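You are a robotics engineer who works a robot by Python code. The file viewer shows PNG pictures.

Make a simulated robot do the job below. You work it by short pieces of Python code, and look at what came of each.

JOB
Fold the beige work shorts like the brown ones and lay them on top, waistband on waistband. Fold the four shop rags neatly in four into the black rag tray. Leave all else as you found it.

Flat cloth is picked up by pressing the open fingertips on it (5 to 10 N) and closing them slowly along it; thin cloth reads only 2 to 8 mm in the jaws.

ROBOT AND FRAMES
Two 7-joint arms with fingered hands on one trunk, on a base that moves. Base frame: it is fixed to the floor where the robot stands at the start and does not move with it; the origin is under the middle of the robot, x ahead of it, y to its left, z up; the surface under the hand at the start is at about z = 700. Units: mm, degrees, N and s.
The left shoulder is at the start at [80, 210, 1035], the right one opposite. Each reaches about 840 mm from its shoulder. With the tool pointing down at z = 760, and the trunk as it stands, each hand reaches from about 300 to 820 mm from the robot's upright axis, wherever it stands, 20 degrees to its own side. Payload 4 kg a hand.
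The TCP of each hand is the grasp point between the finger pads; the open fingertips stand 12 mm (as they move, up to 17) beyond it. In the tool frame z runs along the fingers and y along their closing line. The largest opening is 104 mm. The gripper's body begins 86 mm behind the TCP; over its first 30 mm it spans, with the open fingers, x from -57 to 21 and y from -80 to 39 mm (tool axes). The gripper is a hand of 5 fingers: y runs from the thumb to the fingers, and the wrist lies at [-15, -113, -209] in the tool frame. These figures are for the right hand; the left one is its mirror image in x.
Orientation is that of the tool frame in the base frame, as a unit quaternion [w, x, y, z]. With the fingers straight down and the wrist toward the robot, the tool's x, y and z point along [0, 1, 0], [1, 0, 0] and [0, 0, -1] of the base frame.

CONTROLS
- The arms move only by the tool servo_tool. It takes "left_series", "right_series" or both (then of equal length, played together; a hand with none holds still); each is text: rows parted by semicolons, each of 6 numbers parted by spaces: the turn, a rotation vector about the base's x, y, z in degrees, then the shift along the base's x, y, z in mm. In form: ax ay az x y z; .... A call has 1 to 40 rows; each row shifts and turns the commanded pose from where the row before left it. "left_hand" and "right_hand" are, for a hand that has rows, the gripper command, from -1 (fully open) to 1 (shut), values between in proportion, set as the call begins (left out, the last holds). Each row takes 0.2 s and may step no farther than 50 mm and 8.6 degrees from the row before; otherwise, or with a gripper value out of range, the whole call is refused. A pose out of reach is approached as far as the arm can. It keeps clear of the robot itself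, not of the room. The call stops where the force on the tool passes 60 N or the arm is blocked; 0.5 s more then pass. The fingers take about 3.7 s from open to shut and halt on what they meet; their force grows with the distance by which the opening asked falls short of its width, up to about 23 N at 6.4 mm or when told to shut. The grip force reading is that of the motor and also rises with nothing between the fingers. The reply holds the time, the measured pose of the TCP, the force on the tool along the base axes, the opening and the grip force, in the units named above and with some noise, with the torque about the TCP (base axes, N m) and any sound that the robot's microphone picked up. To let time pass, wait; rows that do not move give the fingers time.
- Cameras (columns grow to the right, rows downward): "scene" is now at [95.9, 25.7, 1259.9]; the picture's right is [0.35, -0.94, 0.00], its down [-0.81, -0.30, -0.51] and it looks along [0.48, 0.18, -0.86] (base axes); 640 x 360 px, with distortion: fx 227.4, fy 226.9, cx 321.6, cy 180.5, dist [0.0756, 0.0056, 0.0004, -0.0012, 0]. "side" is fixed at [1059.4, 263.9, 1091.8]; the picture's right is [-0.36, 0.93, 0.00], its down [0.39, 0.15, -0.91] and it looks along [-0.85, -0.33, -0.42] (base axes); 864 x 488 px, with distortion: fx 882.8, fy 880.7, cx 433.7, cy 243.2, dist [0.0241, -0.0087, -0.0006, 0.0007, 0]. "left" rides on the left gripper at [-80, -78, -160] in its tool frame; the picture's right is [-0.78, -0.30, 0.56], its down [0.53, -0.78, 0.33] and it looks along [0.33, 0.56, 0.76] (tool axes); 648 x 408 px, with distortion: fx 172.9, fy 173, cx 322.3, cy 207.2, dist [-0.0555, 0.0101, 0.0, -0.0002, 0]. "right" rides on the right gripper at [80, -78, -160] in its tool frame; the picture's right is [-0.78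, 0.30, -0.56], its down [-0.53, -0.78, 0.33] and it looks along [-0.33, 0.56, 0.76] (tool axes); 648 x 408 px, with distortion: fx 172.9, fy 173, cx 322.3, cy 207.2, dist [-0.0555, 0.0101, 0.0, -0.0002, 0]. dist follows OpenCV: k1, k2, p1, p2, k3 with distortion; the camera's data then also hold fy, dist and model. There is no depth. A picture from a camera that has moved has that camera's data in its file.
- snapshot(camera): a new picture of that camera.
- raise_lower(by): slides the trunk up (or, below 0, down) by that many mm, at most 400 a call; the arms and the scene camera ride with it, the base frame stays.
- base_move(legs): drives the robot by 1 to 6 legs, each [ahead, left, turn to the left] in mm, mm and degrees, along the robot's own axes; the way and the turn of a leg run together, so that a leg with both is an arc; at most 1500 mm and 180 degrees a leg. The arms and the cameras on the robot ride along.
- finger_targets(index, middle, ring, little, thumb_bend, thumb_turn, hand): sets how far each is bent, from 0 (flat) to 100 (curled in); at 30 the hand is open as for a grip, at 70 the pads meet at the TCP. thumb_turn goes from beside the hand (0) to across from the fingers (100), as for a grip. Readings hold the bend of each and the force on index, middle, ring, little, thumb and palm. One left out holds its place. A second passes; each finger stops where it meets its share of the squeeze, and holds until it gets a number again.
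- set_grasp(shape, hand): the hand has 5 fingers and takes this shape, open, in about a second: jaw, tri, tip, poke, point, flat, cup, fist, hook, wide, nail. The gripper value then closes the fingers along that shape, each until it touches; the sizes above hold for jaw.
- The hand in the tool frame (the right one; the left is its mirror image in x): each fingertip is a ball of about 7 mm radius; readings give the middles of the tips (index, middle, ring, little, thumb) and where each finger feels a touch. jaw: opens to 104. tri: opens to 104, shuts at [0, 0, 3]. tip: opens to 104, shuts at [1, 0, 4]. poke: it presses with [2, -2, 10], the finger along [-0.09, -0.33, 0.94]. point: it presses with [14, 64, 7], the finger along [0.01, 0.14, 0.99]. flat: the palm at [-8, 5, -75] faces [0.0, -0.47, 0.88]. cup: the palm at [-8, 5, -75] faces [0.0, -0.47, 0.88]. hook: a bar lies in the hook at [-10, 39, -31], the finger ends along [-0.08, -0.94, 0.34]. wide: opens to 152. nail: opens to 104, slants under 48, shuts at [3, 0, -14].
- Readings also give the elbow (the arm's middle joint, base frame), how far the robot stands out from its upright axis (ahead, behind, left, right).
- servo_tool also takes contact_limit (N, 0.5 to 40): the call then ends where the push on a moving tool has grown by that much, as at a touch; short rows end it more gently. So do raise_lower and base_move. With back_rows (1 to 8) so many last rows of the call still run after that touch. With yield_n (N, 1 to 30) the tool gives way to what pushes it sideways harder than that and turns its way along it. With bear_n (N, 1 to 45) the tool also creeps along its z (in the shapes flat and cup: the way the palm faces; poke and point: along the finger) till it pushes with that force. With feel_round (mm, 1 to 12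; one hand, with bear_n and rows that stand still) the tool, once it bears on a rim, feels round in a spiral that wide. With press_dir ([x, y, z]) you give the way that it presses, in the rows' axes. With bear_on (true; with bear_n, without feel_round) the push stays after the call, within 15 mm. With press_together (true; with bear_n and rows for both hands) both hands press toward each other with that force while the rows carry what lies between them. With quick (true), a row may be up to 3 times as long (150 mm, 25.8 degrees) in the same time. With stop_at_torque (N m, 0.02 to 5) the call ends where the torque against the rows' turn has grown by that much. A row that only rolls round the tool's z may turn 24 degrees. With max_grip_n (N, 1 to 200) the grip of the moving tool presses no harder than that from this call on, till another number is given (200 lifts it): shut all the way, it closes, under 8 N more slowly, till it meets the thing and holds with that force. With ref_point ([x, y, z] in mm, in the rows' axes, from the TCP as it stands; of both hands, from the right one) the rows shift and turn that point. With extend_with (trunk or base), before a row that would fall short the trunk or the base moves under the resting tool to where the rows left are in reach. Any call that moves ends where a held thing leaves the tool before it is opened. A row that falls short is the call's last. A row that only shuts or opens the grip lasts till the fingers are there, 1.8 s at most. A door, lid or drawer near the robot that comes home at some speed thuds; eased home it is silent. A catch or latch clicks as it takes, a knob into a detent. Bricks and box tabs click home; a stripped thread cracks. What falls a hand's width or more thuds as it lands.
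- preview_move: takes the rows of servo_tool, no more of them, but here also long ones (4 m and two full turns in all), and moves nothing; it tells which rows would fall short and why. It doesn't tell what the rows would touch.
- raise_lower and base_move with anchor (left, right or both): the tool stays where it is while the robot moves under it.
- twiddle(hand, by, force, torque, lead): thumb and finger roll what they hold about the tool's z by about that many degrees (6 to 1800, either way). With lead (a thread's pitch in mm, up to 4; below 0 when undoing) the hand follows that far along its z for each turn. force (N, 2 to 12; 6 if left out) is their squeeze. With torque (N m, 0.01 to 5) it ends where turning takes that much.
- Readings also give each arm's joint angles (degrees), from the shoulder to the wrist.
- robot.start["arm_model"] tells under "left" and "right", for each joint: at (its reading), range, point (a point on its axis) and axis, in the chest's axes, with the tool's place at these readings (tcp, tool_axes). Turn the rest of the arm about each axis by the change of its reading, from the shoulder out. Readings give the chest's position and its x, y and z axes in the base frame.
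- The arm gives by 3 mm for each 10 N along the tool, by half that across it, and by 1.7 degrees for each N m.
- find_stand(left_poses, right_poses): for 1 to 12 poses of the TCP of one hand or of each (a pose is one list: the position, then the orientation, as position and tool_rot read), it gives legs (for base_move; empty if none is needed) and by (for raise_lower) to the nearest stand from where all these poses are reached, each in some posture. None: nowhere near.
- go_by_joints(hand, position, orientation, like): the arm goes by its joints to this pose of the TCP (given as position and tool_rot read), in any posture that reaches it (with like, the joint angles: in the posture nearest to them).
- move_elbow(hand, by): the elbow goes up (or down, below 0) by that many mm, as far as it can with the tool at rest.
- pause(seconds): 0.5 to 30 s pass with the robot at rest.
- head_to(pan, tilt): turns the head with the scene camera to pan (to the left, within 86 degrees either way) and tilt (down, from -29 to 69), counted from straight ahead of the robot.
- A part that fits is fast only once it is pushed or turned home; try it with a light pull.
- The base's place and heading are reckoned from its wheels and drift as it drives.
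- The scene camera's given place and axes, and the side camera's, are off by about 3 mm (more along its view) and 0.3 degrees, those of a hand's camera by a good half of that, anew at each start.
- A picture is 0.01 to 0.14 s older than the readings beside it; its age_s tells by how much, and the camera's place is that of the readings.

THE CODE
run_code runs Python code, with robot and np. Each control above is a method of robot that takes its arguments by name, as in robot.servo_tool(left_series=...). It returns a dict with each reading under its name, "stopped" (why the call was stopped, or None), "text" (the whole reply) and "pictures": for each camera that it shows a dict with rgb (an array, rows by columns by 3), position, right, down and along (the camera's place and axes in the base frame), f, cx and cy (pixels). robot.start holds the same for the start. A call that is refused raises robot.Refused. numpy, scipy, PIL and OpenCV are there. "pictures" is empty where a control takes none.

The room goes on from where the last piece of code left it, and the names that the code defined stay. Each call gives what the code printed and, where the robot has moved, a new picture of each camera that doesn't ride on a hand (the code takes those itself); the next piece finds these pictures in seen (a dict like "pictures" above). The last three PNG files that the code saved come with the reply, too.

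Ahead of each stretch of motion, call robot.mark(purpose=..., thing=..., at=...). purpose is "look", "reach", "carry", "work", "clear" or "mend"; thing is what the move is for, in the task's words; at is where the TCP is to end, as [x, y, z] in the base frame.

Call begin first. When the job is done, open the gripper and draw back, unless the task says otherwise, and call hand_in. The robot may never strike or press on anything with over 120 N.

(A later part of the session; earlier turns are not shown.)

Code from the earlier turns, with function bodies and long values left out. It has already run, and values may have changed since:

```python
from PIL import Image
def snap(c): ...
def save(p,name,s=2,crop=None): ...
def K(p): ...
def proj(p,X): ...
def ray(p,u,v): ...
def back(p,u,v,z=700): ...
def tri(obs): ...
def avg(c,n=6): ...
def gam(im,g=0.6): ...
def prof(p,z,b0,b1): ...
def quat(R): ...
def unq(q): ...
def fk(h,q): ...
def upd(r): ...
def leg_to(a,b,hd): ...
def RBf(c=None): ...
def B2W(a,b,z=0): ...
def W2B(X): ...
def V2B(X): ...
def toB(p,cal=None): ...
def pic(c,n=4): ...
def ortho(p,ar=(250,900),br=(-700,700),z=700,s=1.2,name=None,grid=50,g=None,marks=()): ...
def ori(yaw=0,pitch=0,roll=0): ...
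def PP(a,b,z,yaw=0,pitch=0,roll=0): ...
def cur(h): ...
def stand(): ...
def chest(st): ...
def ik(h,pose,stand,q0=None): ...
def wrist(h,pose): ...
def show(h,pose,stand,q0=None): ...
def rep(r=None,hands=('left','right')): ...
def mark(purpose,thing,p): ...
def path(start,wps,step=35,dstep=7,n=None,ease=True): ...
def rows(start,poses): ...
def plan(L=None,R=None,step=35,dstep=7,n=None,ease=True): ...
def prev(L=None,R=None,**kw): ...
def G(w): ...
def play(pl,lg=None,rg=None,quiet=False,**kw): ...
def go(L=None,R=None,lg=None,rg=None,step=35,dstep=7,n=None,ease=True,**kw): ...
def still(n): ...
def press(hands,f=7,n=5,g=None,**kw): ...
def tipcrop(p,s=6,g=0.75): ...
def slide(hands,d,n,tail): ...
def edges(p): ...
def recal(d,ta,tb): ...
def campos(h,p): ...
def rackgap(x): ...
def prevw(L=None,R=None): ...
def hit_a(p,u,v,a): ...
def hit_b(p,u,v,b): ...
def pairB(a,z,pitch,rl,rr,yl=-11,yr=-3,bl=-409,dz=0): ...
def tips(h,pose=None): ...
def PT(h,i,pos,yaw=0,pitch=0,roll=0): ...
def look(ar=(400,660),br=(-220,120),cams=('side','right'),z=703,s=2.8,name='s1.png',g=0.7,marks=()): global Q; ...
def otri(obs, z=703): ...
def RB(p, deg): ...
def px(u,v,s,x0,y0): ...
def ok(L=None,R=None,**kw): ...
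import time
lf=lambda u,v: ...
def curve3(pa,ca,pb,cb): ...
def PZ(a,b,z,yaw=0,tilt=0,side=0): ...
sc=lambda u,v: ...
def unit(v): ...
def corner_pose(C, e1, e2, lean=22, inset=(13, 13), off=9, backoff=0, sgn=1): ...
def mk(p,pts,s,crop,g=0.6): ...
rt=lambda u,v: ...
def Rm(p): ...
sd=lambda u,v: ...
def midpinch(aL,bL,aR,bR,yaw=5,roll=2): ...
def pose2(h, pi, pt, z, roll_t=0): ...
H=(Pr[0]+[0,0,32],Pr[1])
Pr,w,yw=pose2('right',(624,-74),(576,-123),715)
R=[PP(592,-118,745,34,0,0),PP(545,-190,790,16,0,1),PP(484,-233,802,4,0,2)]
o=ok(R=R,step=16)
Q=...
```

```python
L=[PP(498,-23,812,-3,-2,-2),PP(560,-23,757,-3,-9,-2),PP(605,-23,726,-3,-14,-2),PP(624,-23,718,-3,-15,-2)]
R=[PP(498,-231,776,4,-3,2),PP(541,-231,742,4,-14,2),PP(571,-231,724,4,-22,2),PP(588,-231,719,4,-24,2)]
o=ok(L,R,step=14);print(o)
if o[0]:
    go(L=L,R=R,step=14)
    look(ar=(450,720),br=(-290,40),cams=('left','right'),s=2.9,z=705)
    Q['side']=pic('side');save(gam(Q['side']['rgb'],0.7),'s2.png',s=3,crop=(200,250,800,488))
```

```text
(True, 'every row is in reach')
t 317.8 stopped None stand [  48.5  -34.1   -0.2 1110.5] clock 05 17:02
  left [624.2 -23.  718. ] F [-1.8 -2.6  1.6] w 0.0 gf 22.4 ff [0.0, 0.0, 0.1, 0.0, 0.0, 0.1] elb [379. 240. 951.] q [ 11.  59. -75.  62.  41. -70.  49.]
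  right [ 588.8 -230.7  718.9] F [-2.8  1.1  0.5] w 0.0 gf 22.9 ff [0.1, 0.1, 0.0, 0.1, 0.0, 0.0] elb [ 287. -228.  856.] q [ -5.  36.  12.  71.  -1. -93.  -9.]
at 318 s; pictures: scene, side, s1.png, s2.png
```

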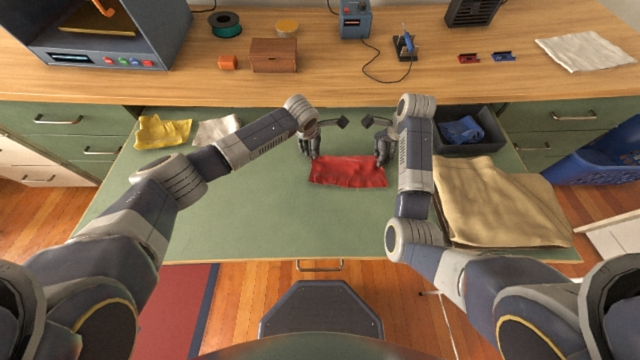

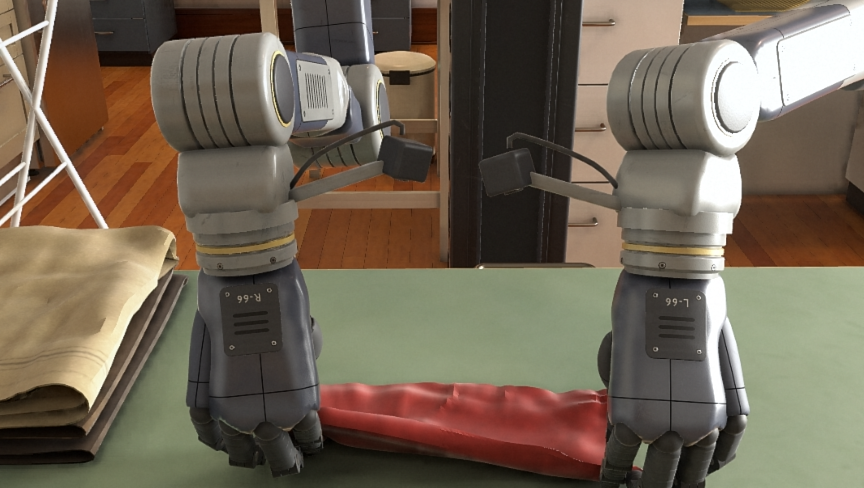

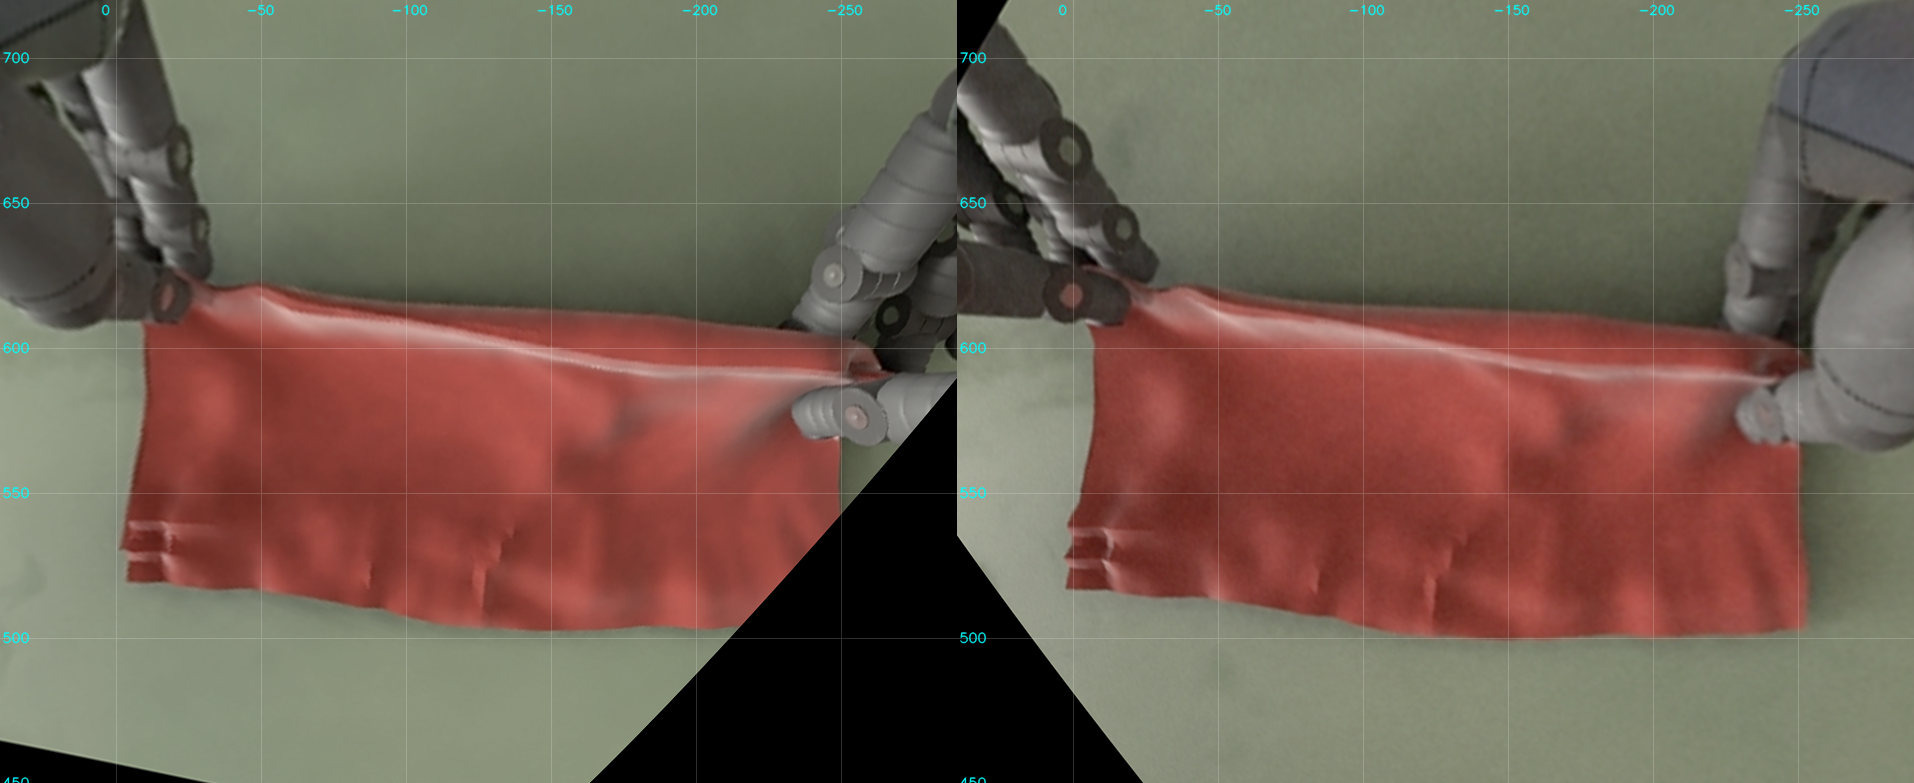

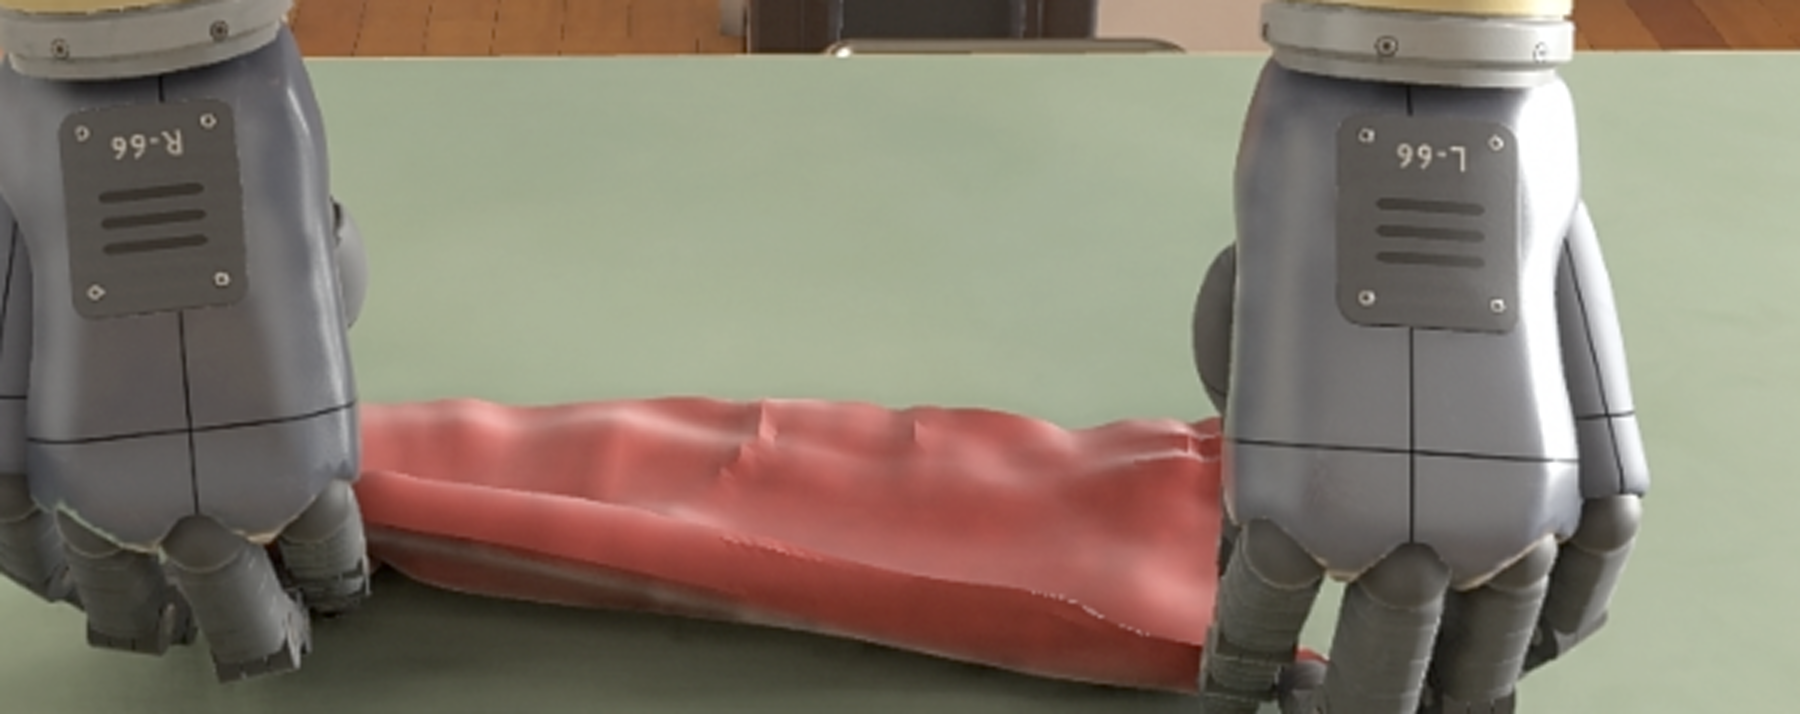

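```python
mark('clear','red rag: let go of the fold',(603,-231,718))
go(L=[PP(637,-23,718,-3,-3,-2)],R=[PP(603,-231,718,4,-4,2)],lg=G(48),rg=G(50),n=6,ease=False,quiet=True)
L=[PP(655,-22,726,-3,0,-1),PP(668,0,760,-2,2,0),PP(680,200,790,0,4,0),PP(700,370,775,0,2,0),PP(702,392,748,0,0,0)]
R=[PP(632,-231,726,4,0,1),PP(640,-226,756,-6,2,0),PP(610,-180,772,-50,3),PP(572,-135,760,-86,2),PP(568,-128,742,-92,0)]
o=ok(L,R,step=28);print(o)
if o[0]:
    mark('reach','red rag: middle of the doubled strip',(568,-128,714))
    go(L=L,R=R,step=28)
    look(ar=(450,720),br=(-290,40),cams=('side','right'),s=2.9,z=705)
    Q['left']=pic('left');Q['scene']=pic('scene');QW=dict(Q)
    Image.fromarray(np.hstack([ortho(Q[c],ar=(620,870),br=(190,470),z=703,s=3.3,g=1.0) for c in ('scene','left')])).save('s2.png')
```

```text
(True, 'every row is in reach')
t 324.3 stopped None stand [  48.5  -34.1   -0.2 1111. ] clock 05 17:02
  left [702.3 392.4 748.1] F [-0.5 -0.1  1.1] w 47.4 gf 0.1 ff [0.0, 0.1, 0.0, 0.0, 0.0, 0.0] elb [286. 394. 976.] q [ 51.  64. -72.  48.  64. -48.  -8.]
  right [ 569.  -127.3  742.2] F [-1.8 -0.9  1.9] w 50.8 gf 0.0 ff [0.0, 0.0, 0.0, 0.0, 0.0, 0.0] elb [ 284. -125.  883.] q [ -37.   44.   16.   57.  -47. -112.  105.]
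at 324 s; pictures: scene, side, s1.png, s2.png
```

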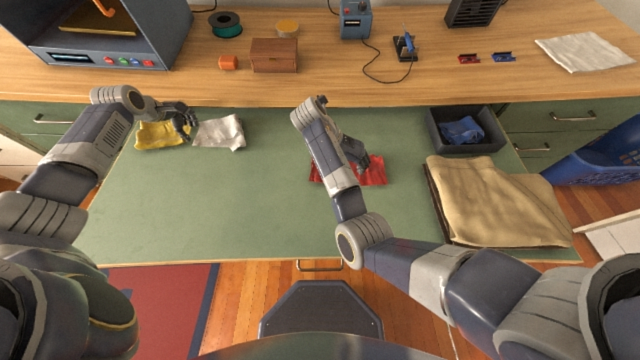

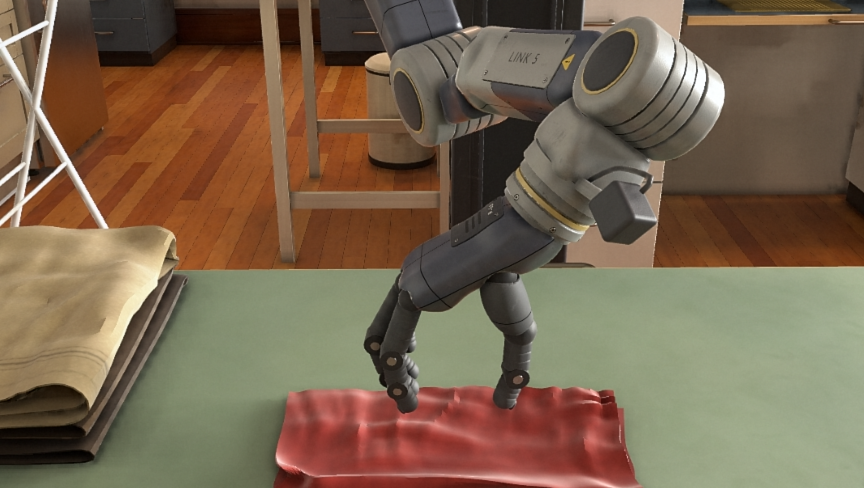

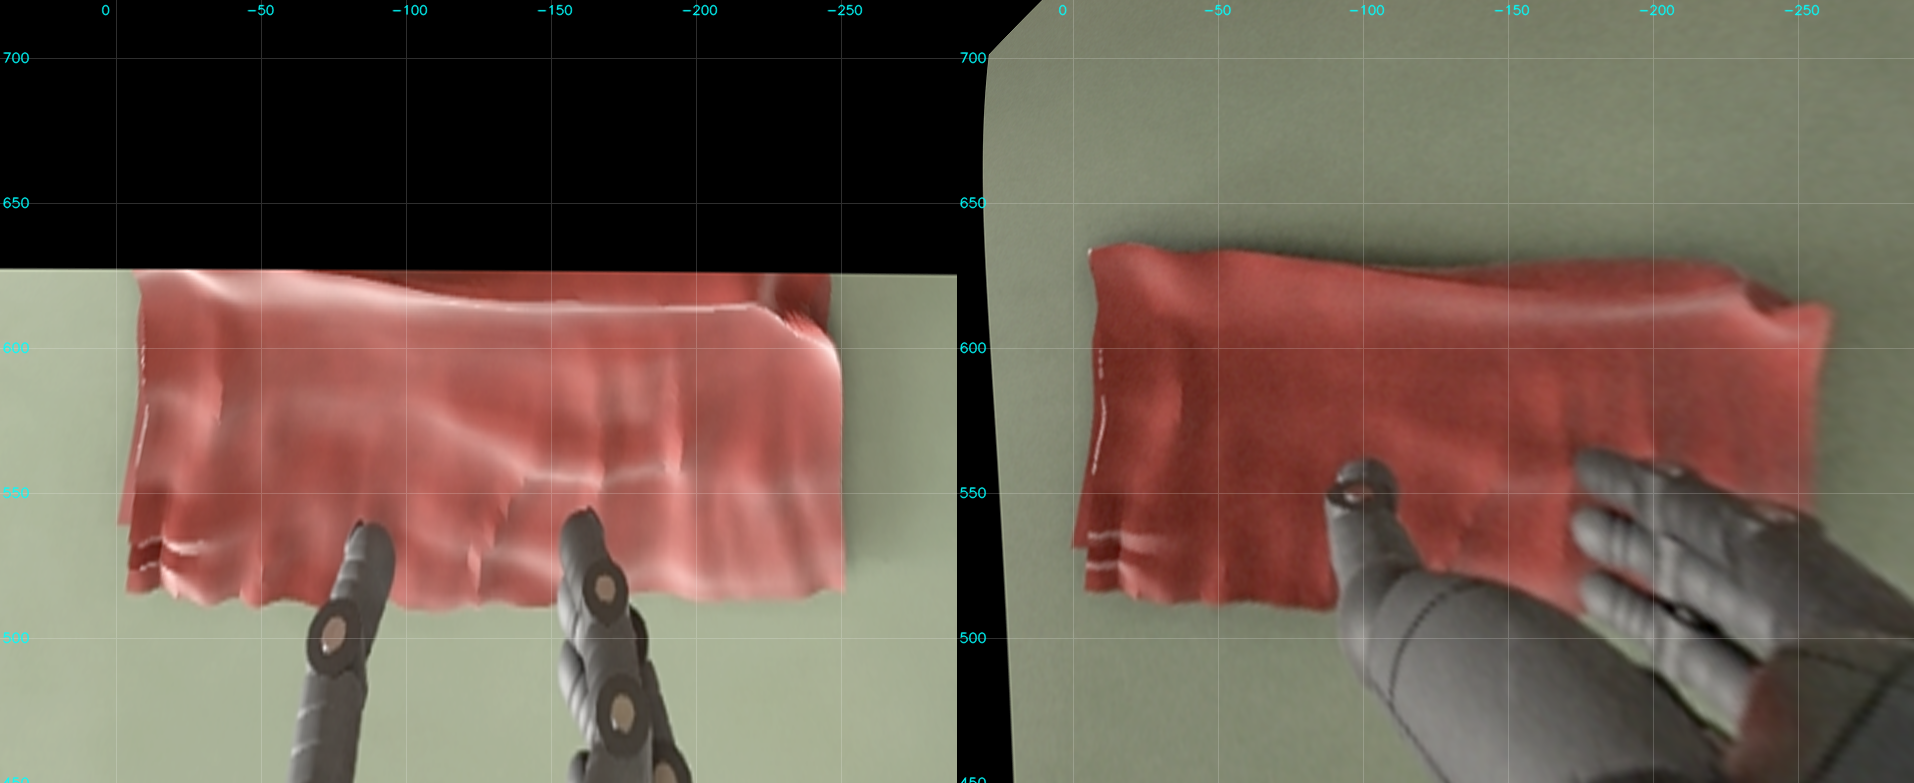

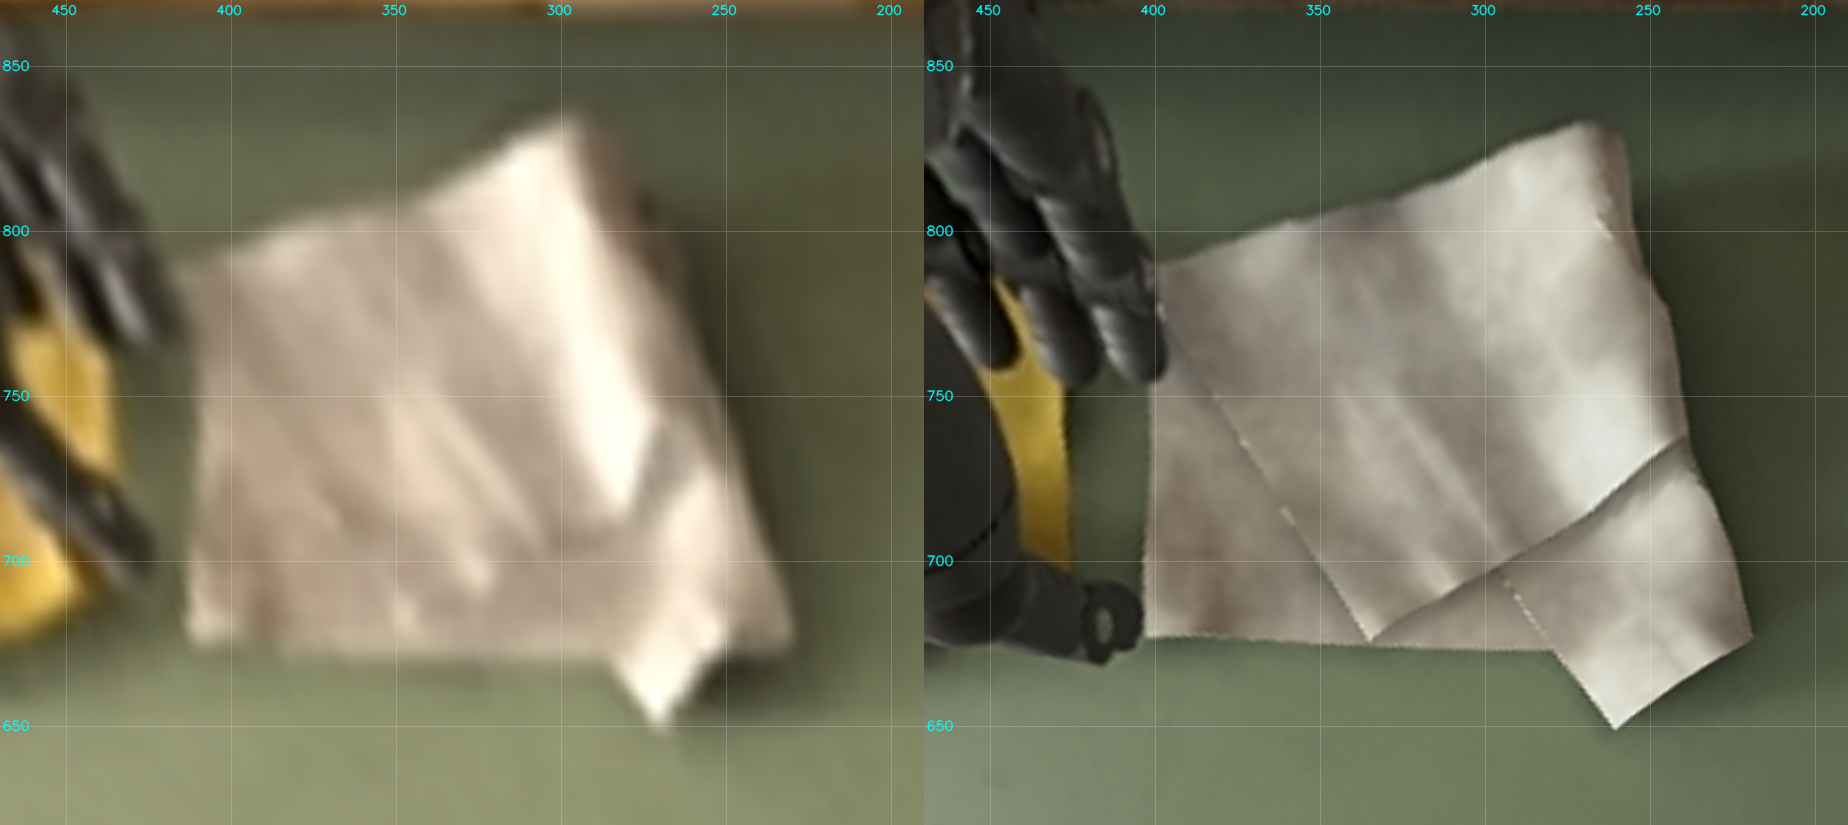

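```python
go(R=[PP(578,-129,716,-91,0)],rg=G(55),n=4)
press(['right'],8,3)
print(tips('right'))
press(['right'],8,3,g=1)
look(ar=(450,720),br=(-290,40),cams=('side','right'),s=2.9,z=705)
```

```text
t 325.5 stopped None stand [  48.6  -34.2   -0.2 1111. ] clock 05 17:03
  right [ 577.6 -130.1  715.8] F [-1.7 -0.7  2. ] w 54.1 gf 0.0 ff [0.0, 0.1, 0.0, 0.0, 0.1, 0.0] elb [ 287. -128.  884.] q [ -36.   44.   16.   51.  -47. -108.  107.]
t 326.3 stopped None stand [  48.5  -34.1   -0.2 1111.1] clock 05 17:03
  right [ 577.4 -129.9  713. ] F [-1.1 -0.5  5.4] w 54.2 gf 0.1 ff [0.0, 0.1, 0.1, 0.0, 0.0, 0.1] elb [ 287. -128.  883.] q [ -36.   44.   16.   51.  -46. -107.  107.]
[[ 583.4 -163.3  708.9]
 [ 565.6 -163.6  709.2]
 [ 549.2 -163.9  713. ]
 [ 533.6 -165.6  724.5]
 [ 577.9  -94.2  709.5]]
t 329.5 stopped None stand [  48.5  -34.1   -0.2 1111.1] clock 05 17:03
  right [ 578.7 -129.6  714.1] F [-1.3 -1.3  8.3] w 0.0 gf 22.9 ff [0.1, 0.0, 0.0, 0.0, 0.0, 0.0] elb [ 288. -128.  885.] q [ -35.   45.   16.   50.  -47. -107.  107.]
at 330 s; pictures: scene, side, s1.png
```

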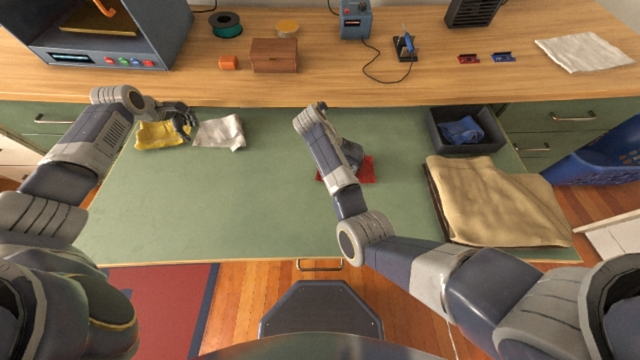

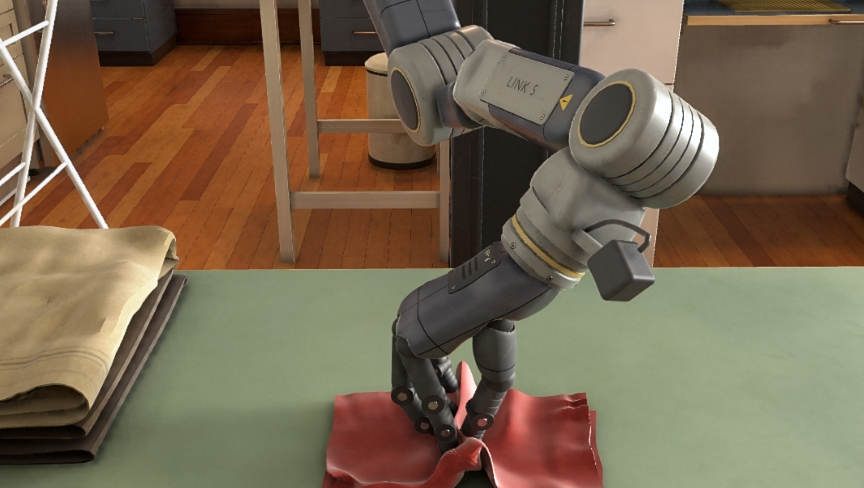

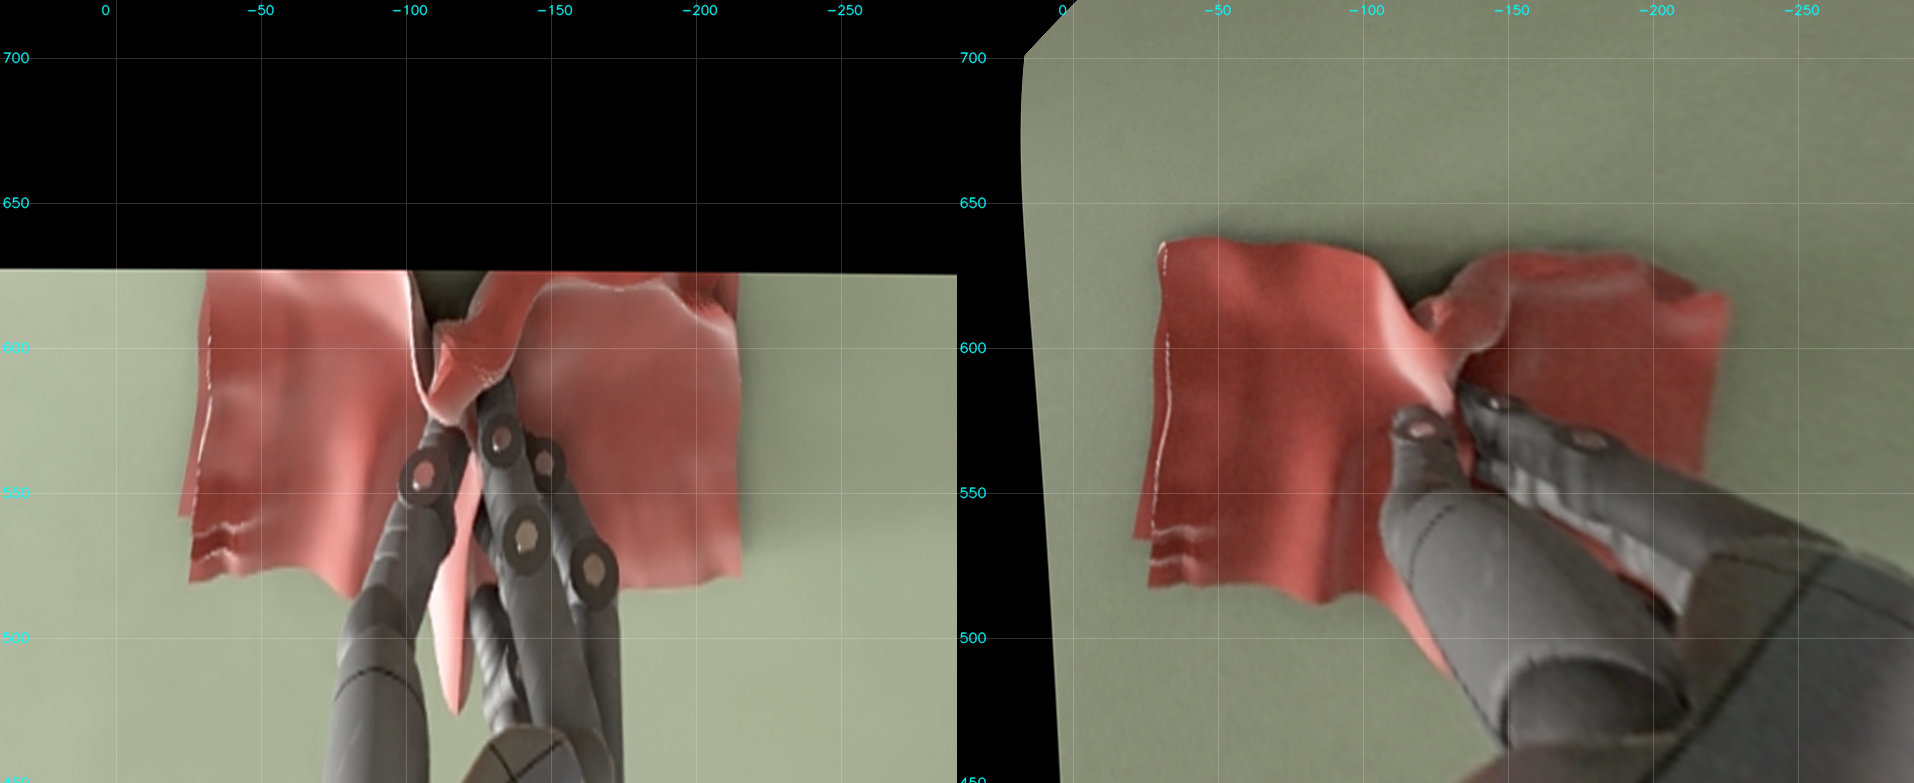

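```python
R=[PP(581,-132,765,-90,4),PP(605,-165,830,-85,10),PP(680,-290,845,-81,11),PP(700,-360,838,-80,11)]
R2=[PP(706,-417,818,-80,11),PP(712,-485,784,-80,11),PP(717,-533,754,-80,11),PP(719,-562,736,-80,11)]
o=ok(R=R+R2,step=25);print(o)
if o[0]:
    mark('carry','red rag: fold in four and lay it in the tray',R2[-1][0])
    go(R=R,step=24)
    Q={c:pic(c,2) for c in ('side','right')}
    save(gam(Q['right']['rgb'],0.6),'s2.png',s=4,crop=(150,60,480,330))
    save(gam(Q['side']['rgb'],0.7),'s1.png',s=4,crop=(0,250,260,488))
```

```text
(True, 'every row is in reach')
t 333.5 stopped None stand [  48.5  -34.1   -0.2 1111. ] clock 05 17:04
  right [ 699.4 -360.1  834.6] F [-0.9  1.5  1.1] w 0.0 gf 22.7 ff [0.1, 0.1, 0.1, 0.0, 0.1, 0.1] elb [ 352. -216.  911.] q [ -7.  52.  14.  60. -46. -88.  71.]
at 334 s; pictures: scene, side, s2.png, s1.png
```

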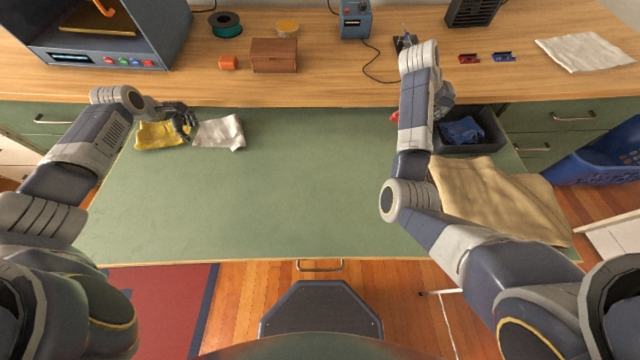

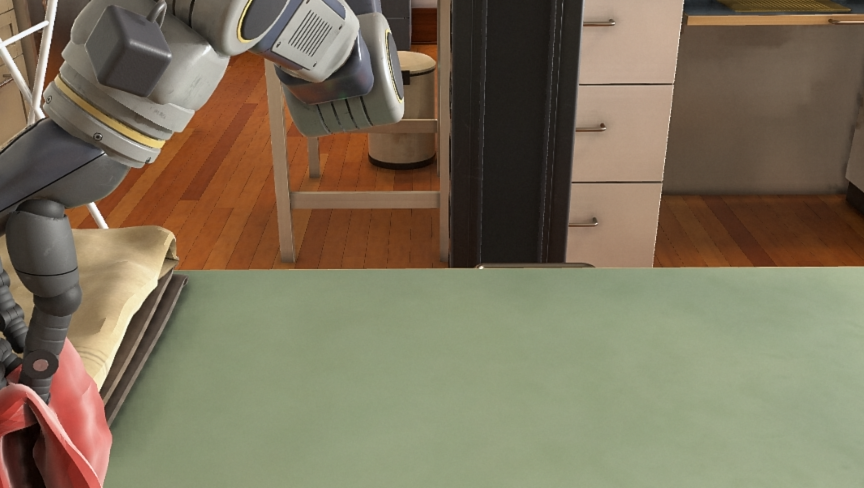

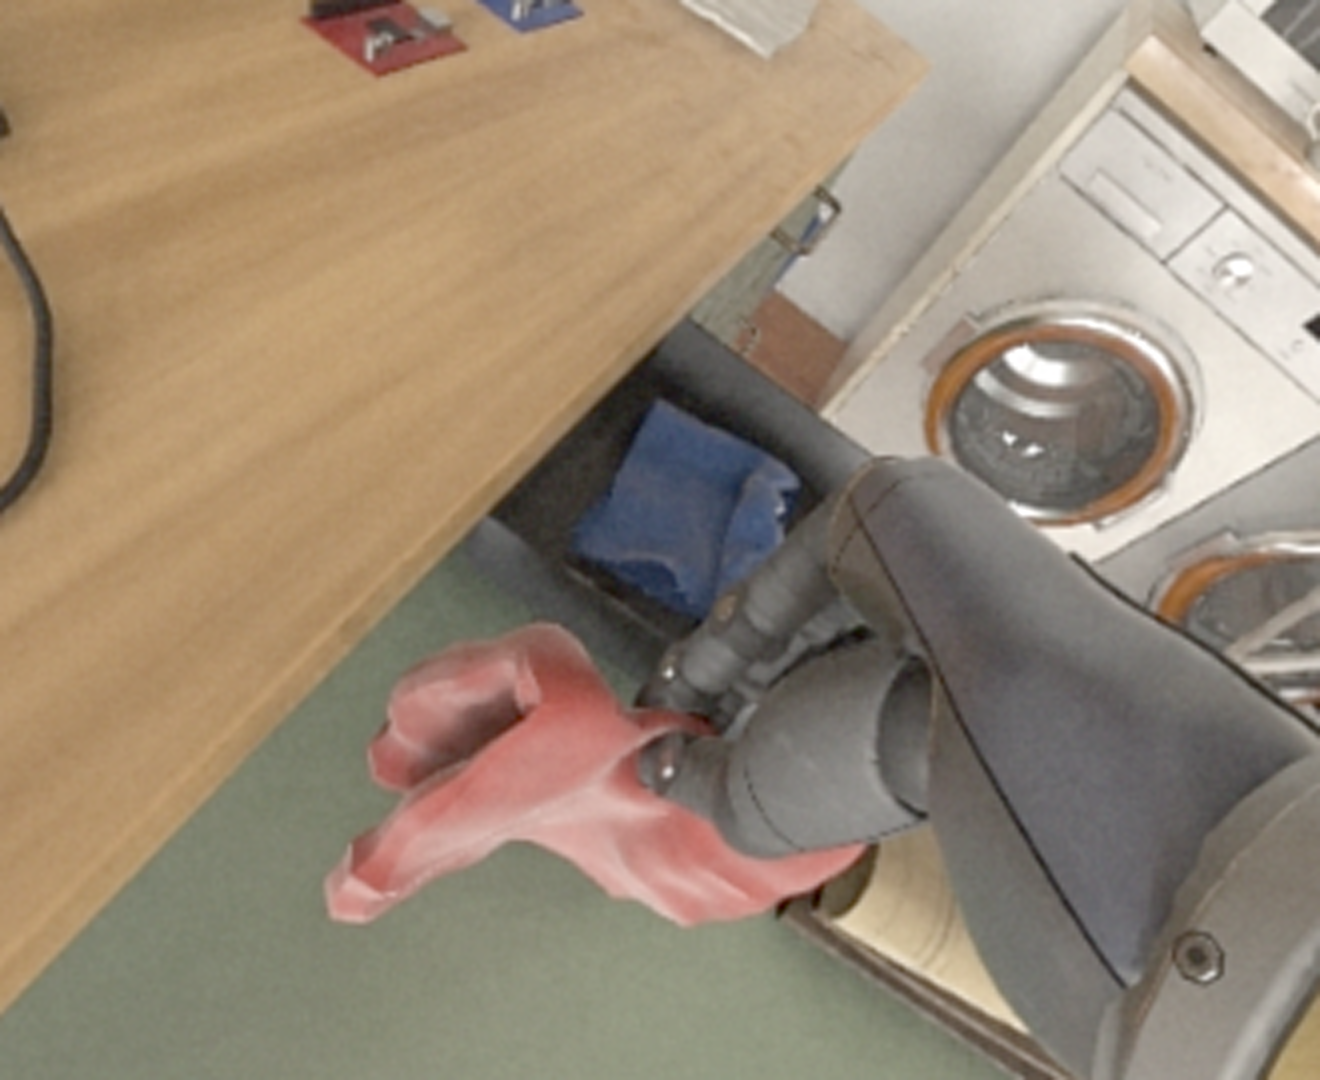

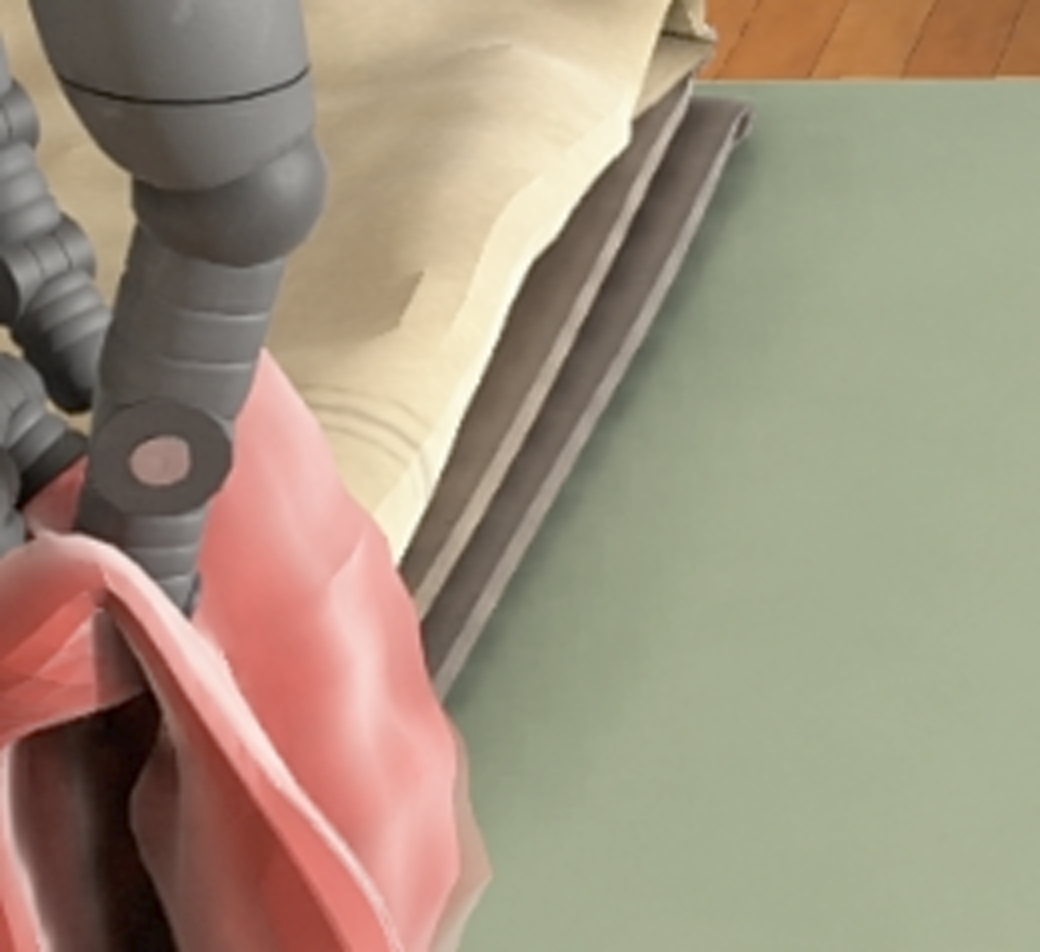

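```python
print(cur('right')[0].round(1), cur('left')[0].round(1))
for c in ['scene','side','right']:
    p=pic(c); save(gam(p['rgb'],0.7),f'v_{c}.png',s=2 if c!='side' else 1.5)
```

```text
[ 699.4 -360.1  834.6] [702.2 392.6 748.1]
at 335 s; pictures: v_scene.png, v_side.png, v_right.png
```

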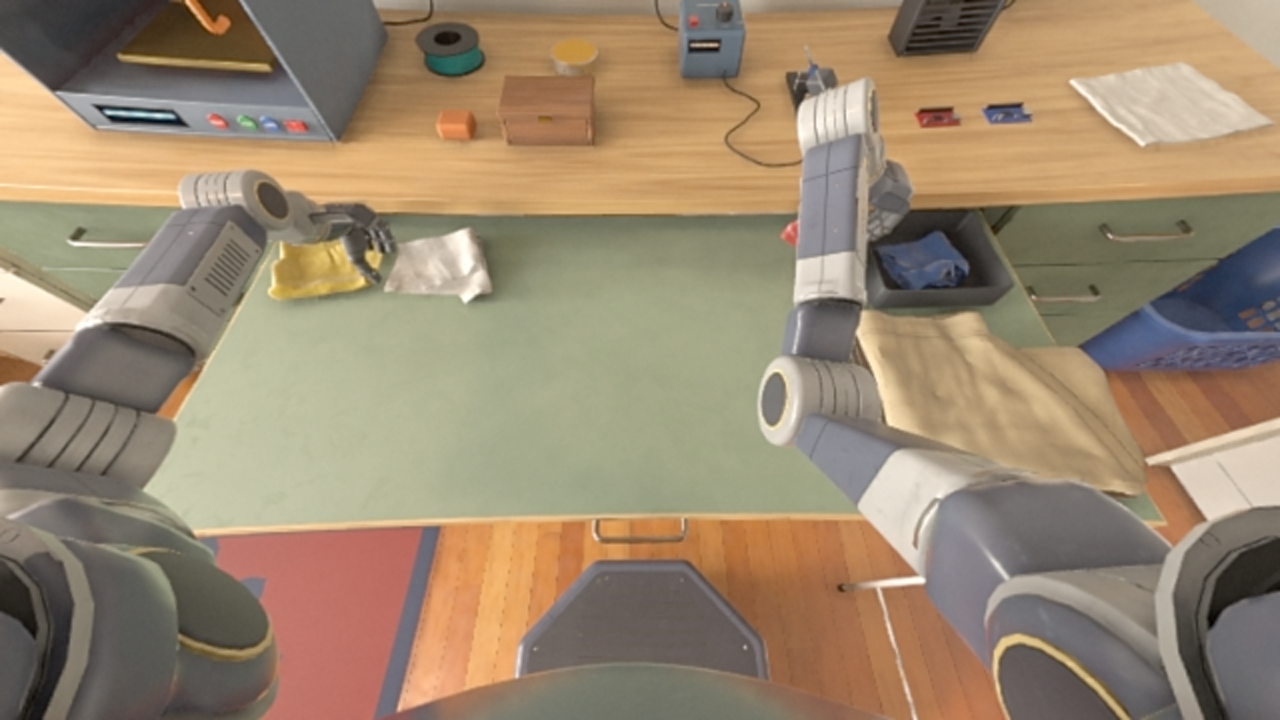

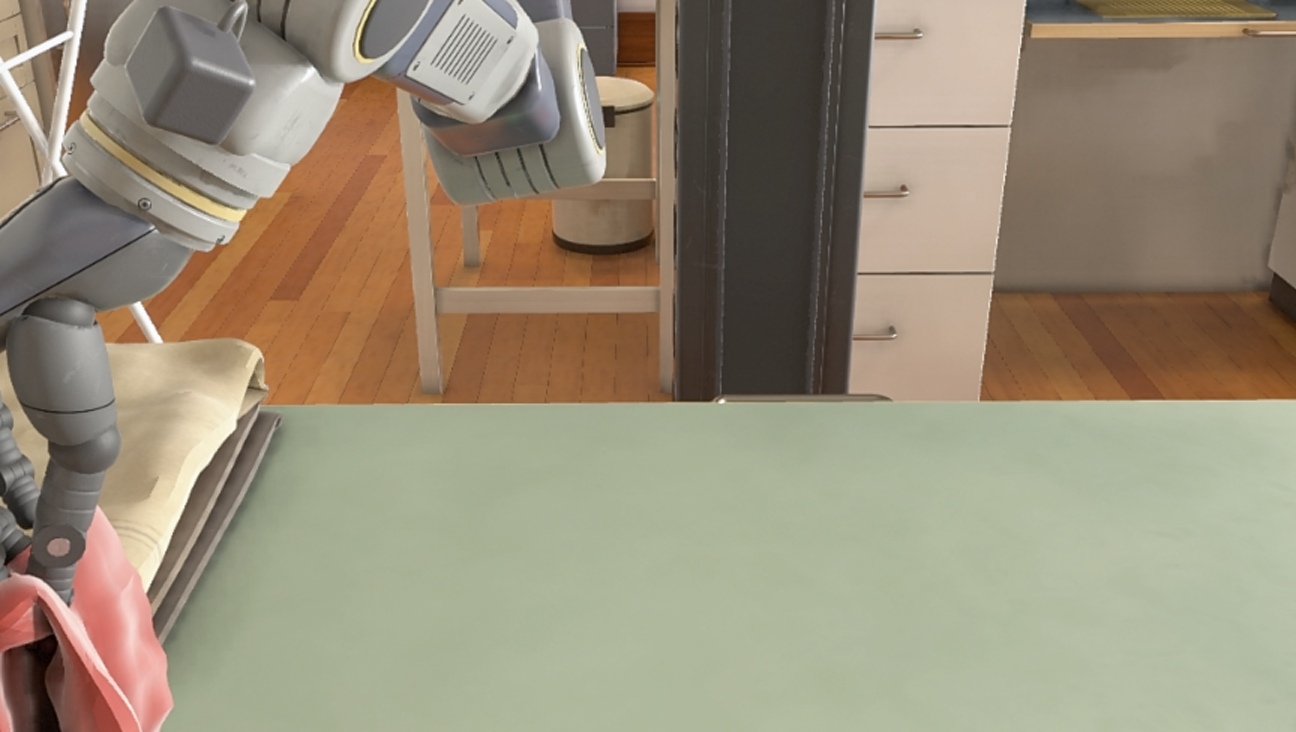

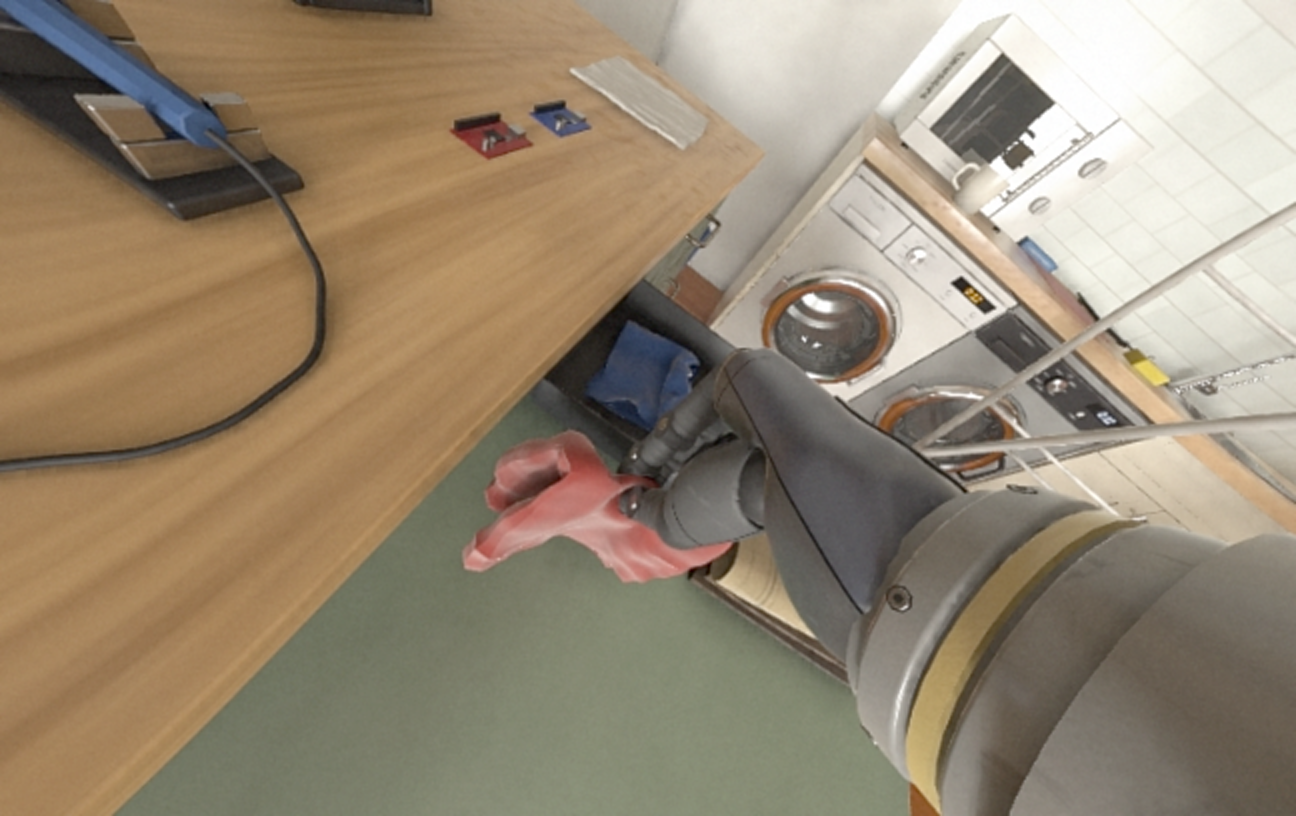

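```python
print(ok(R=R2,step=15))
mark('carry','red shop rag into the black rag tray',R2[-1][0])
go(R=R2,step=15)
p=pic('right'); save(gam(p['rgb'],0.6),'v_right.png',s=3.5,crop=(180,100,460,340))
p=pic('scene'); save(gam(p['rgb'],0.6),'v_scene.png',s=6,crop=(390,70,540,190))
```

```text
(True, 'every row is in reach')
t 339.2 stopped None stand [  48.5  -34.1   -0.2 1111. ] clock 05 17:06
  right [ 718.9 -562.8  735.8] F [-1.4  1.2  1.3] w 0.0 gf 22.2 ff [0.0, 0.1, 0.0, 0.0, 0.1, 0.1] elb [ 372. -324.  952.] q [ 19.  62.  15.  22. -45. -56.  70.]
at 339 s; pictures: scene, side, v_right.png, v_scene.png
```

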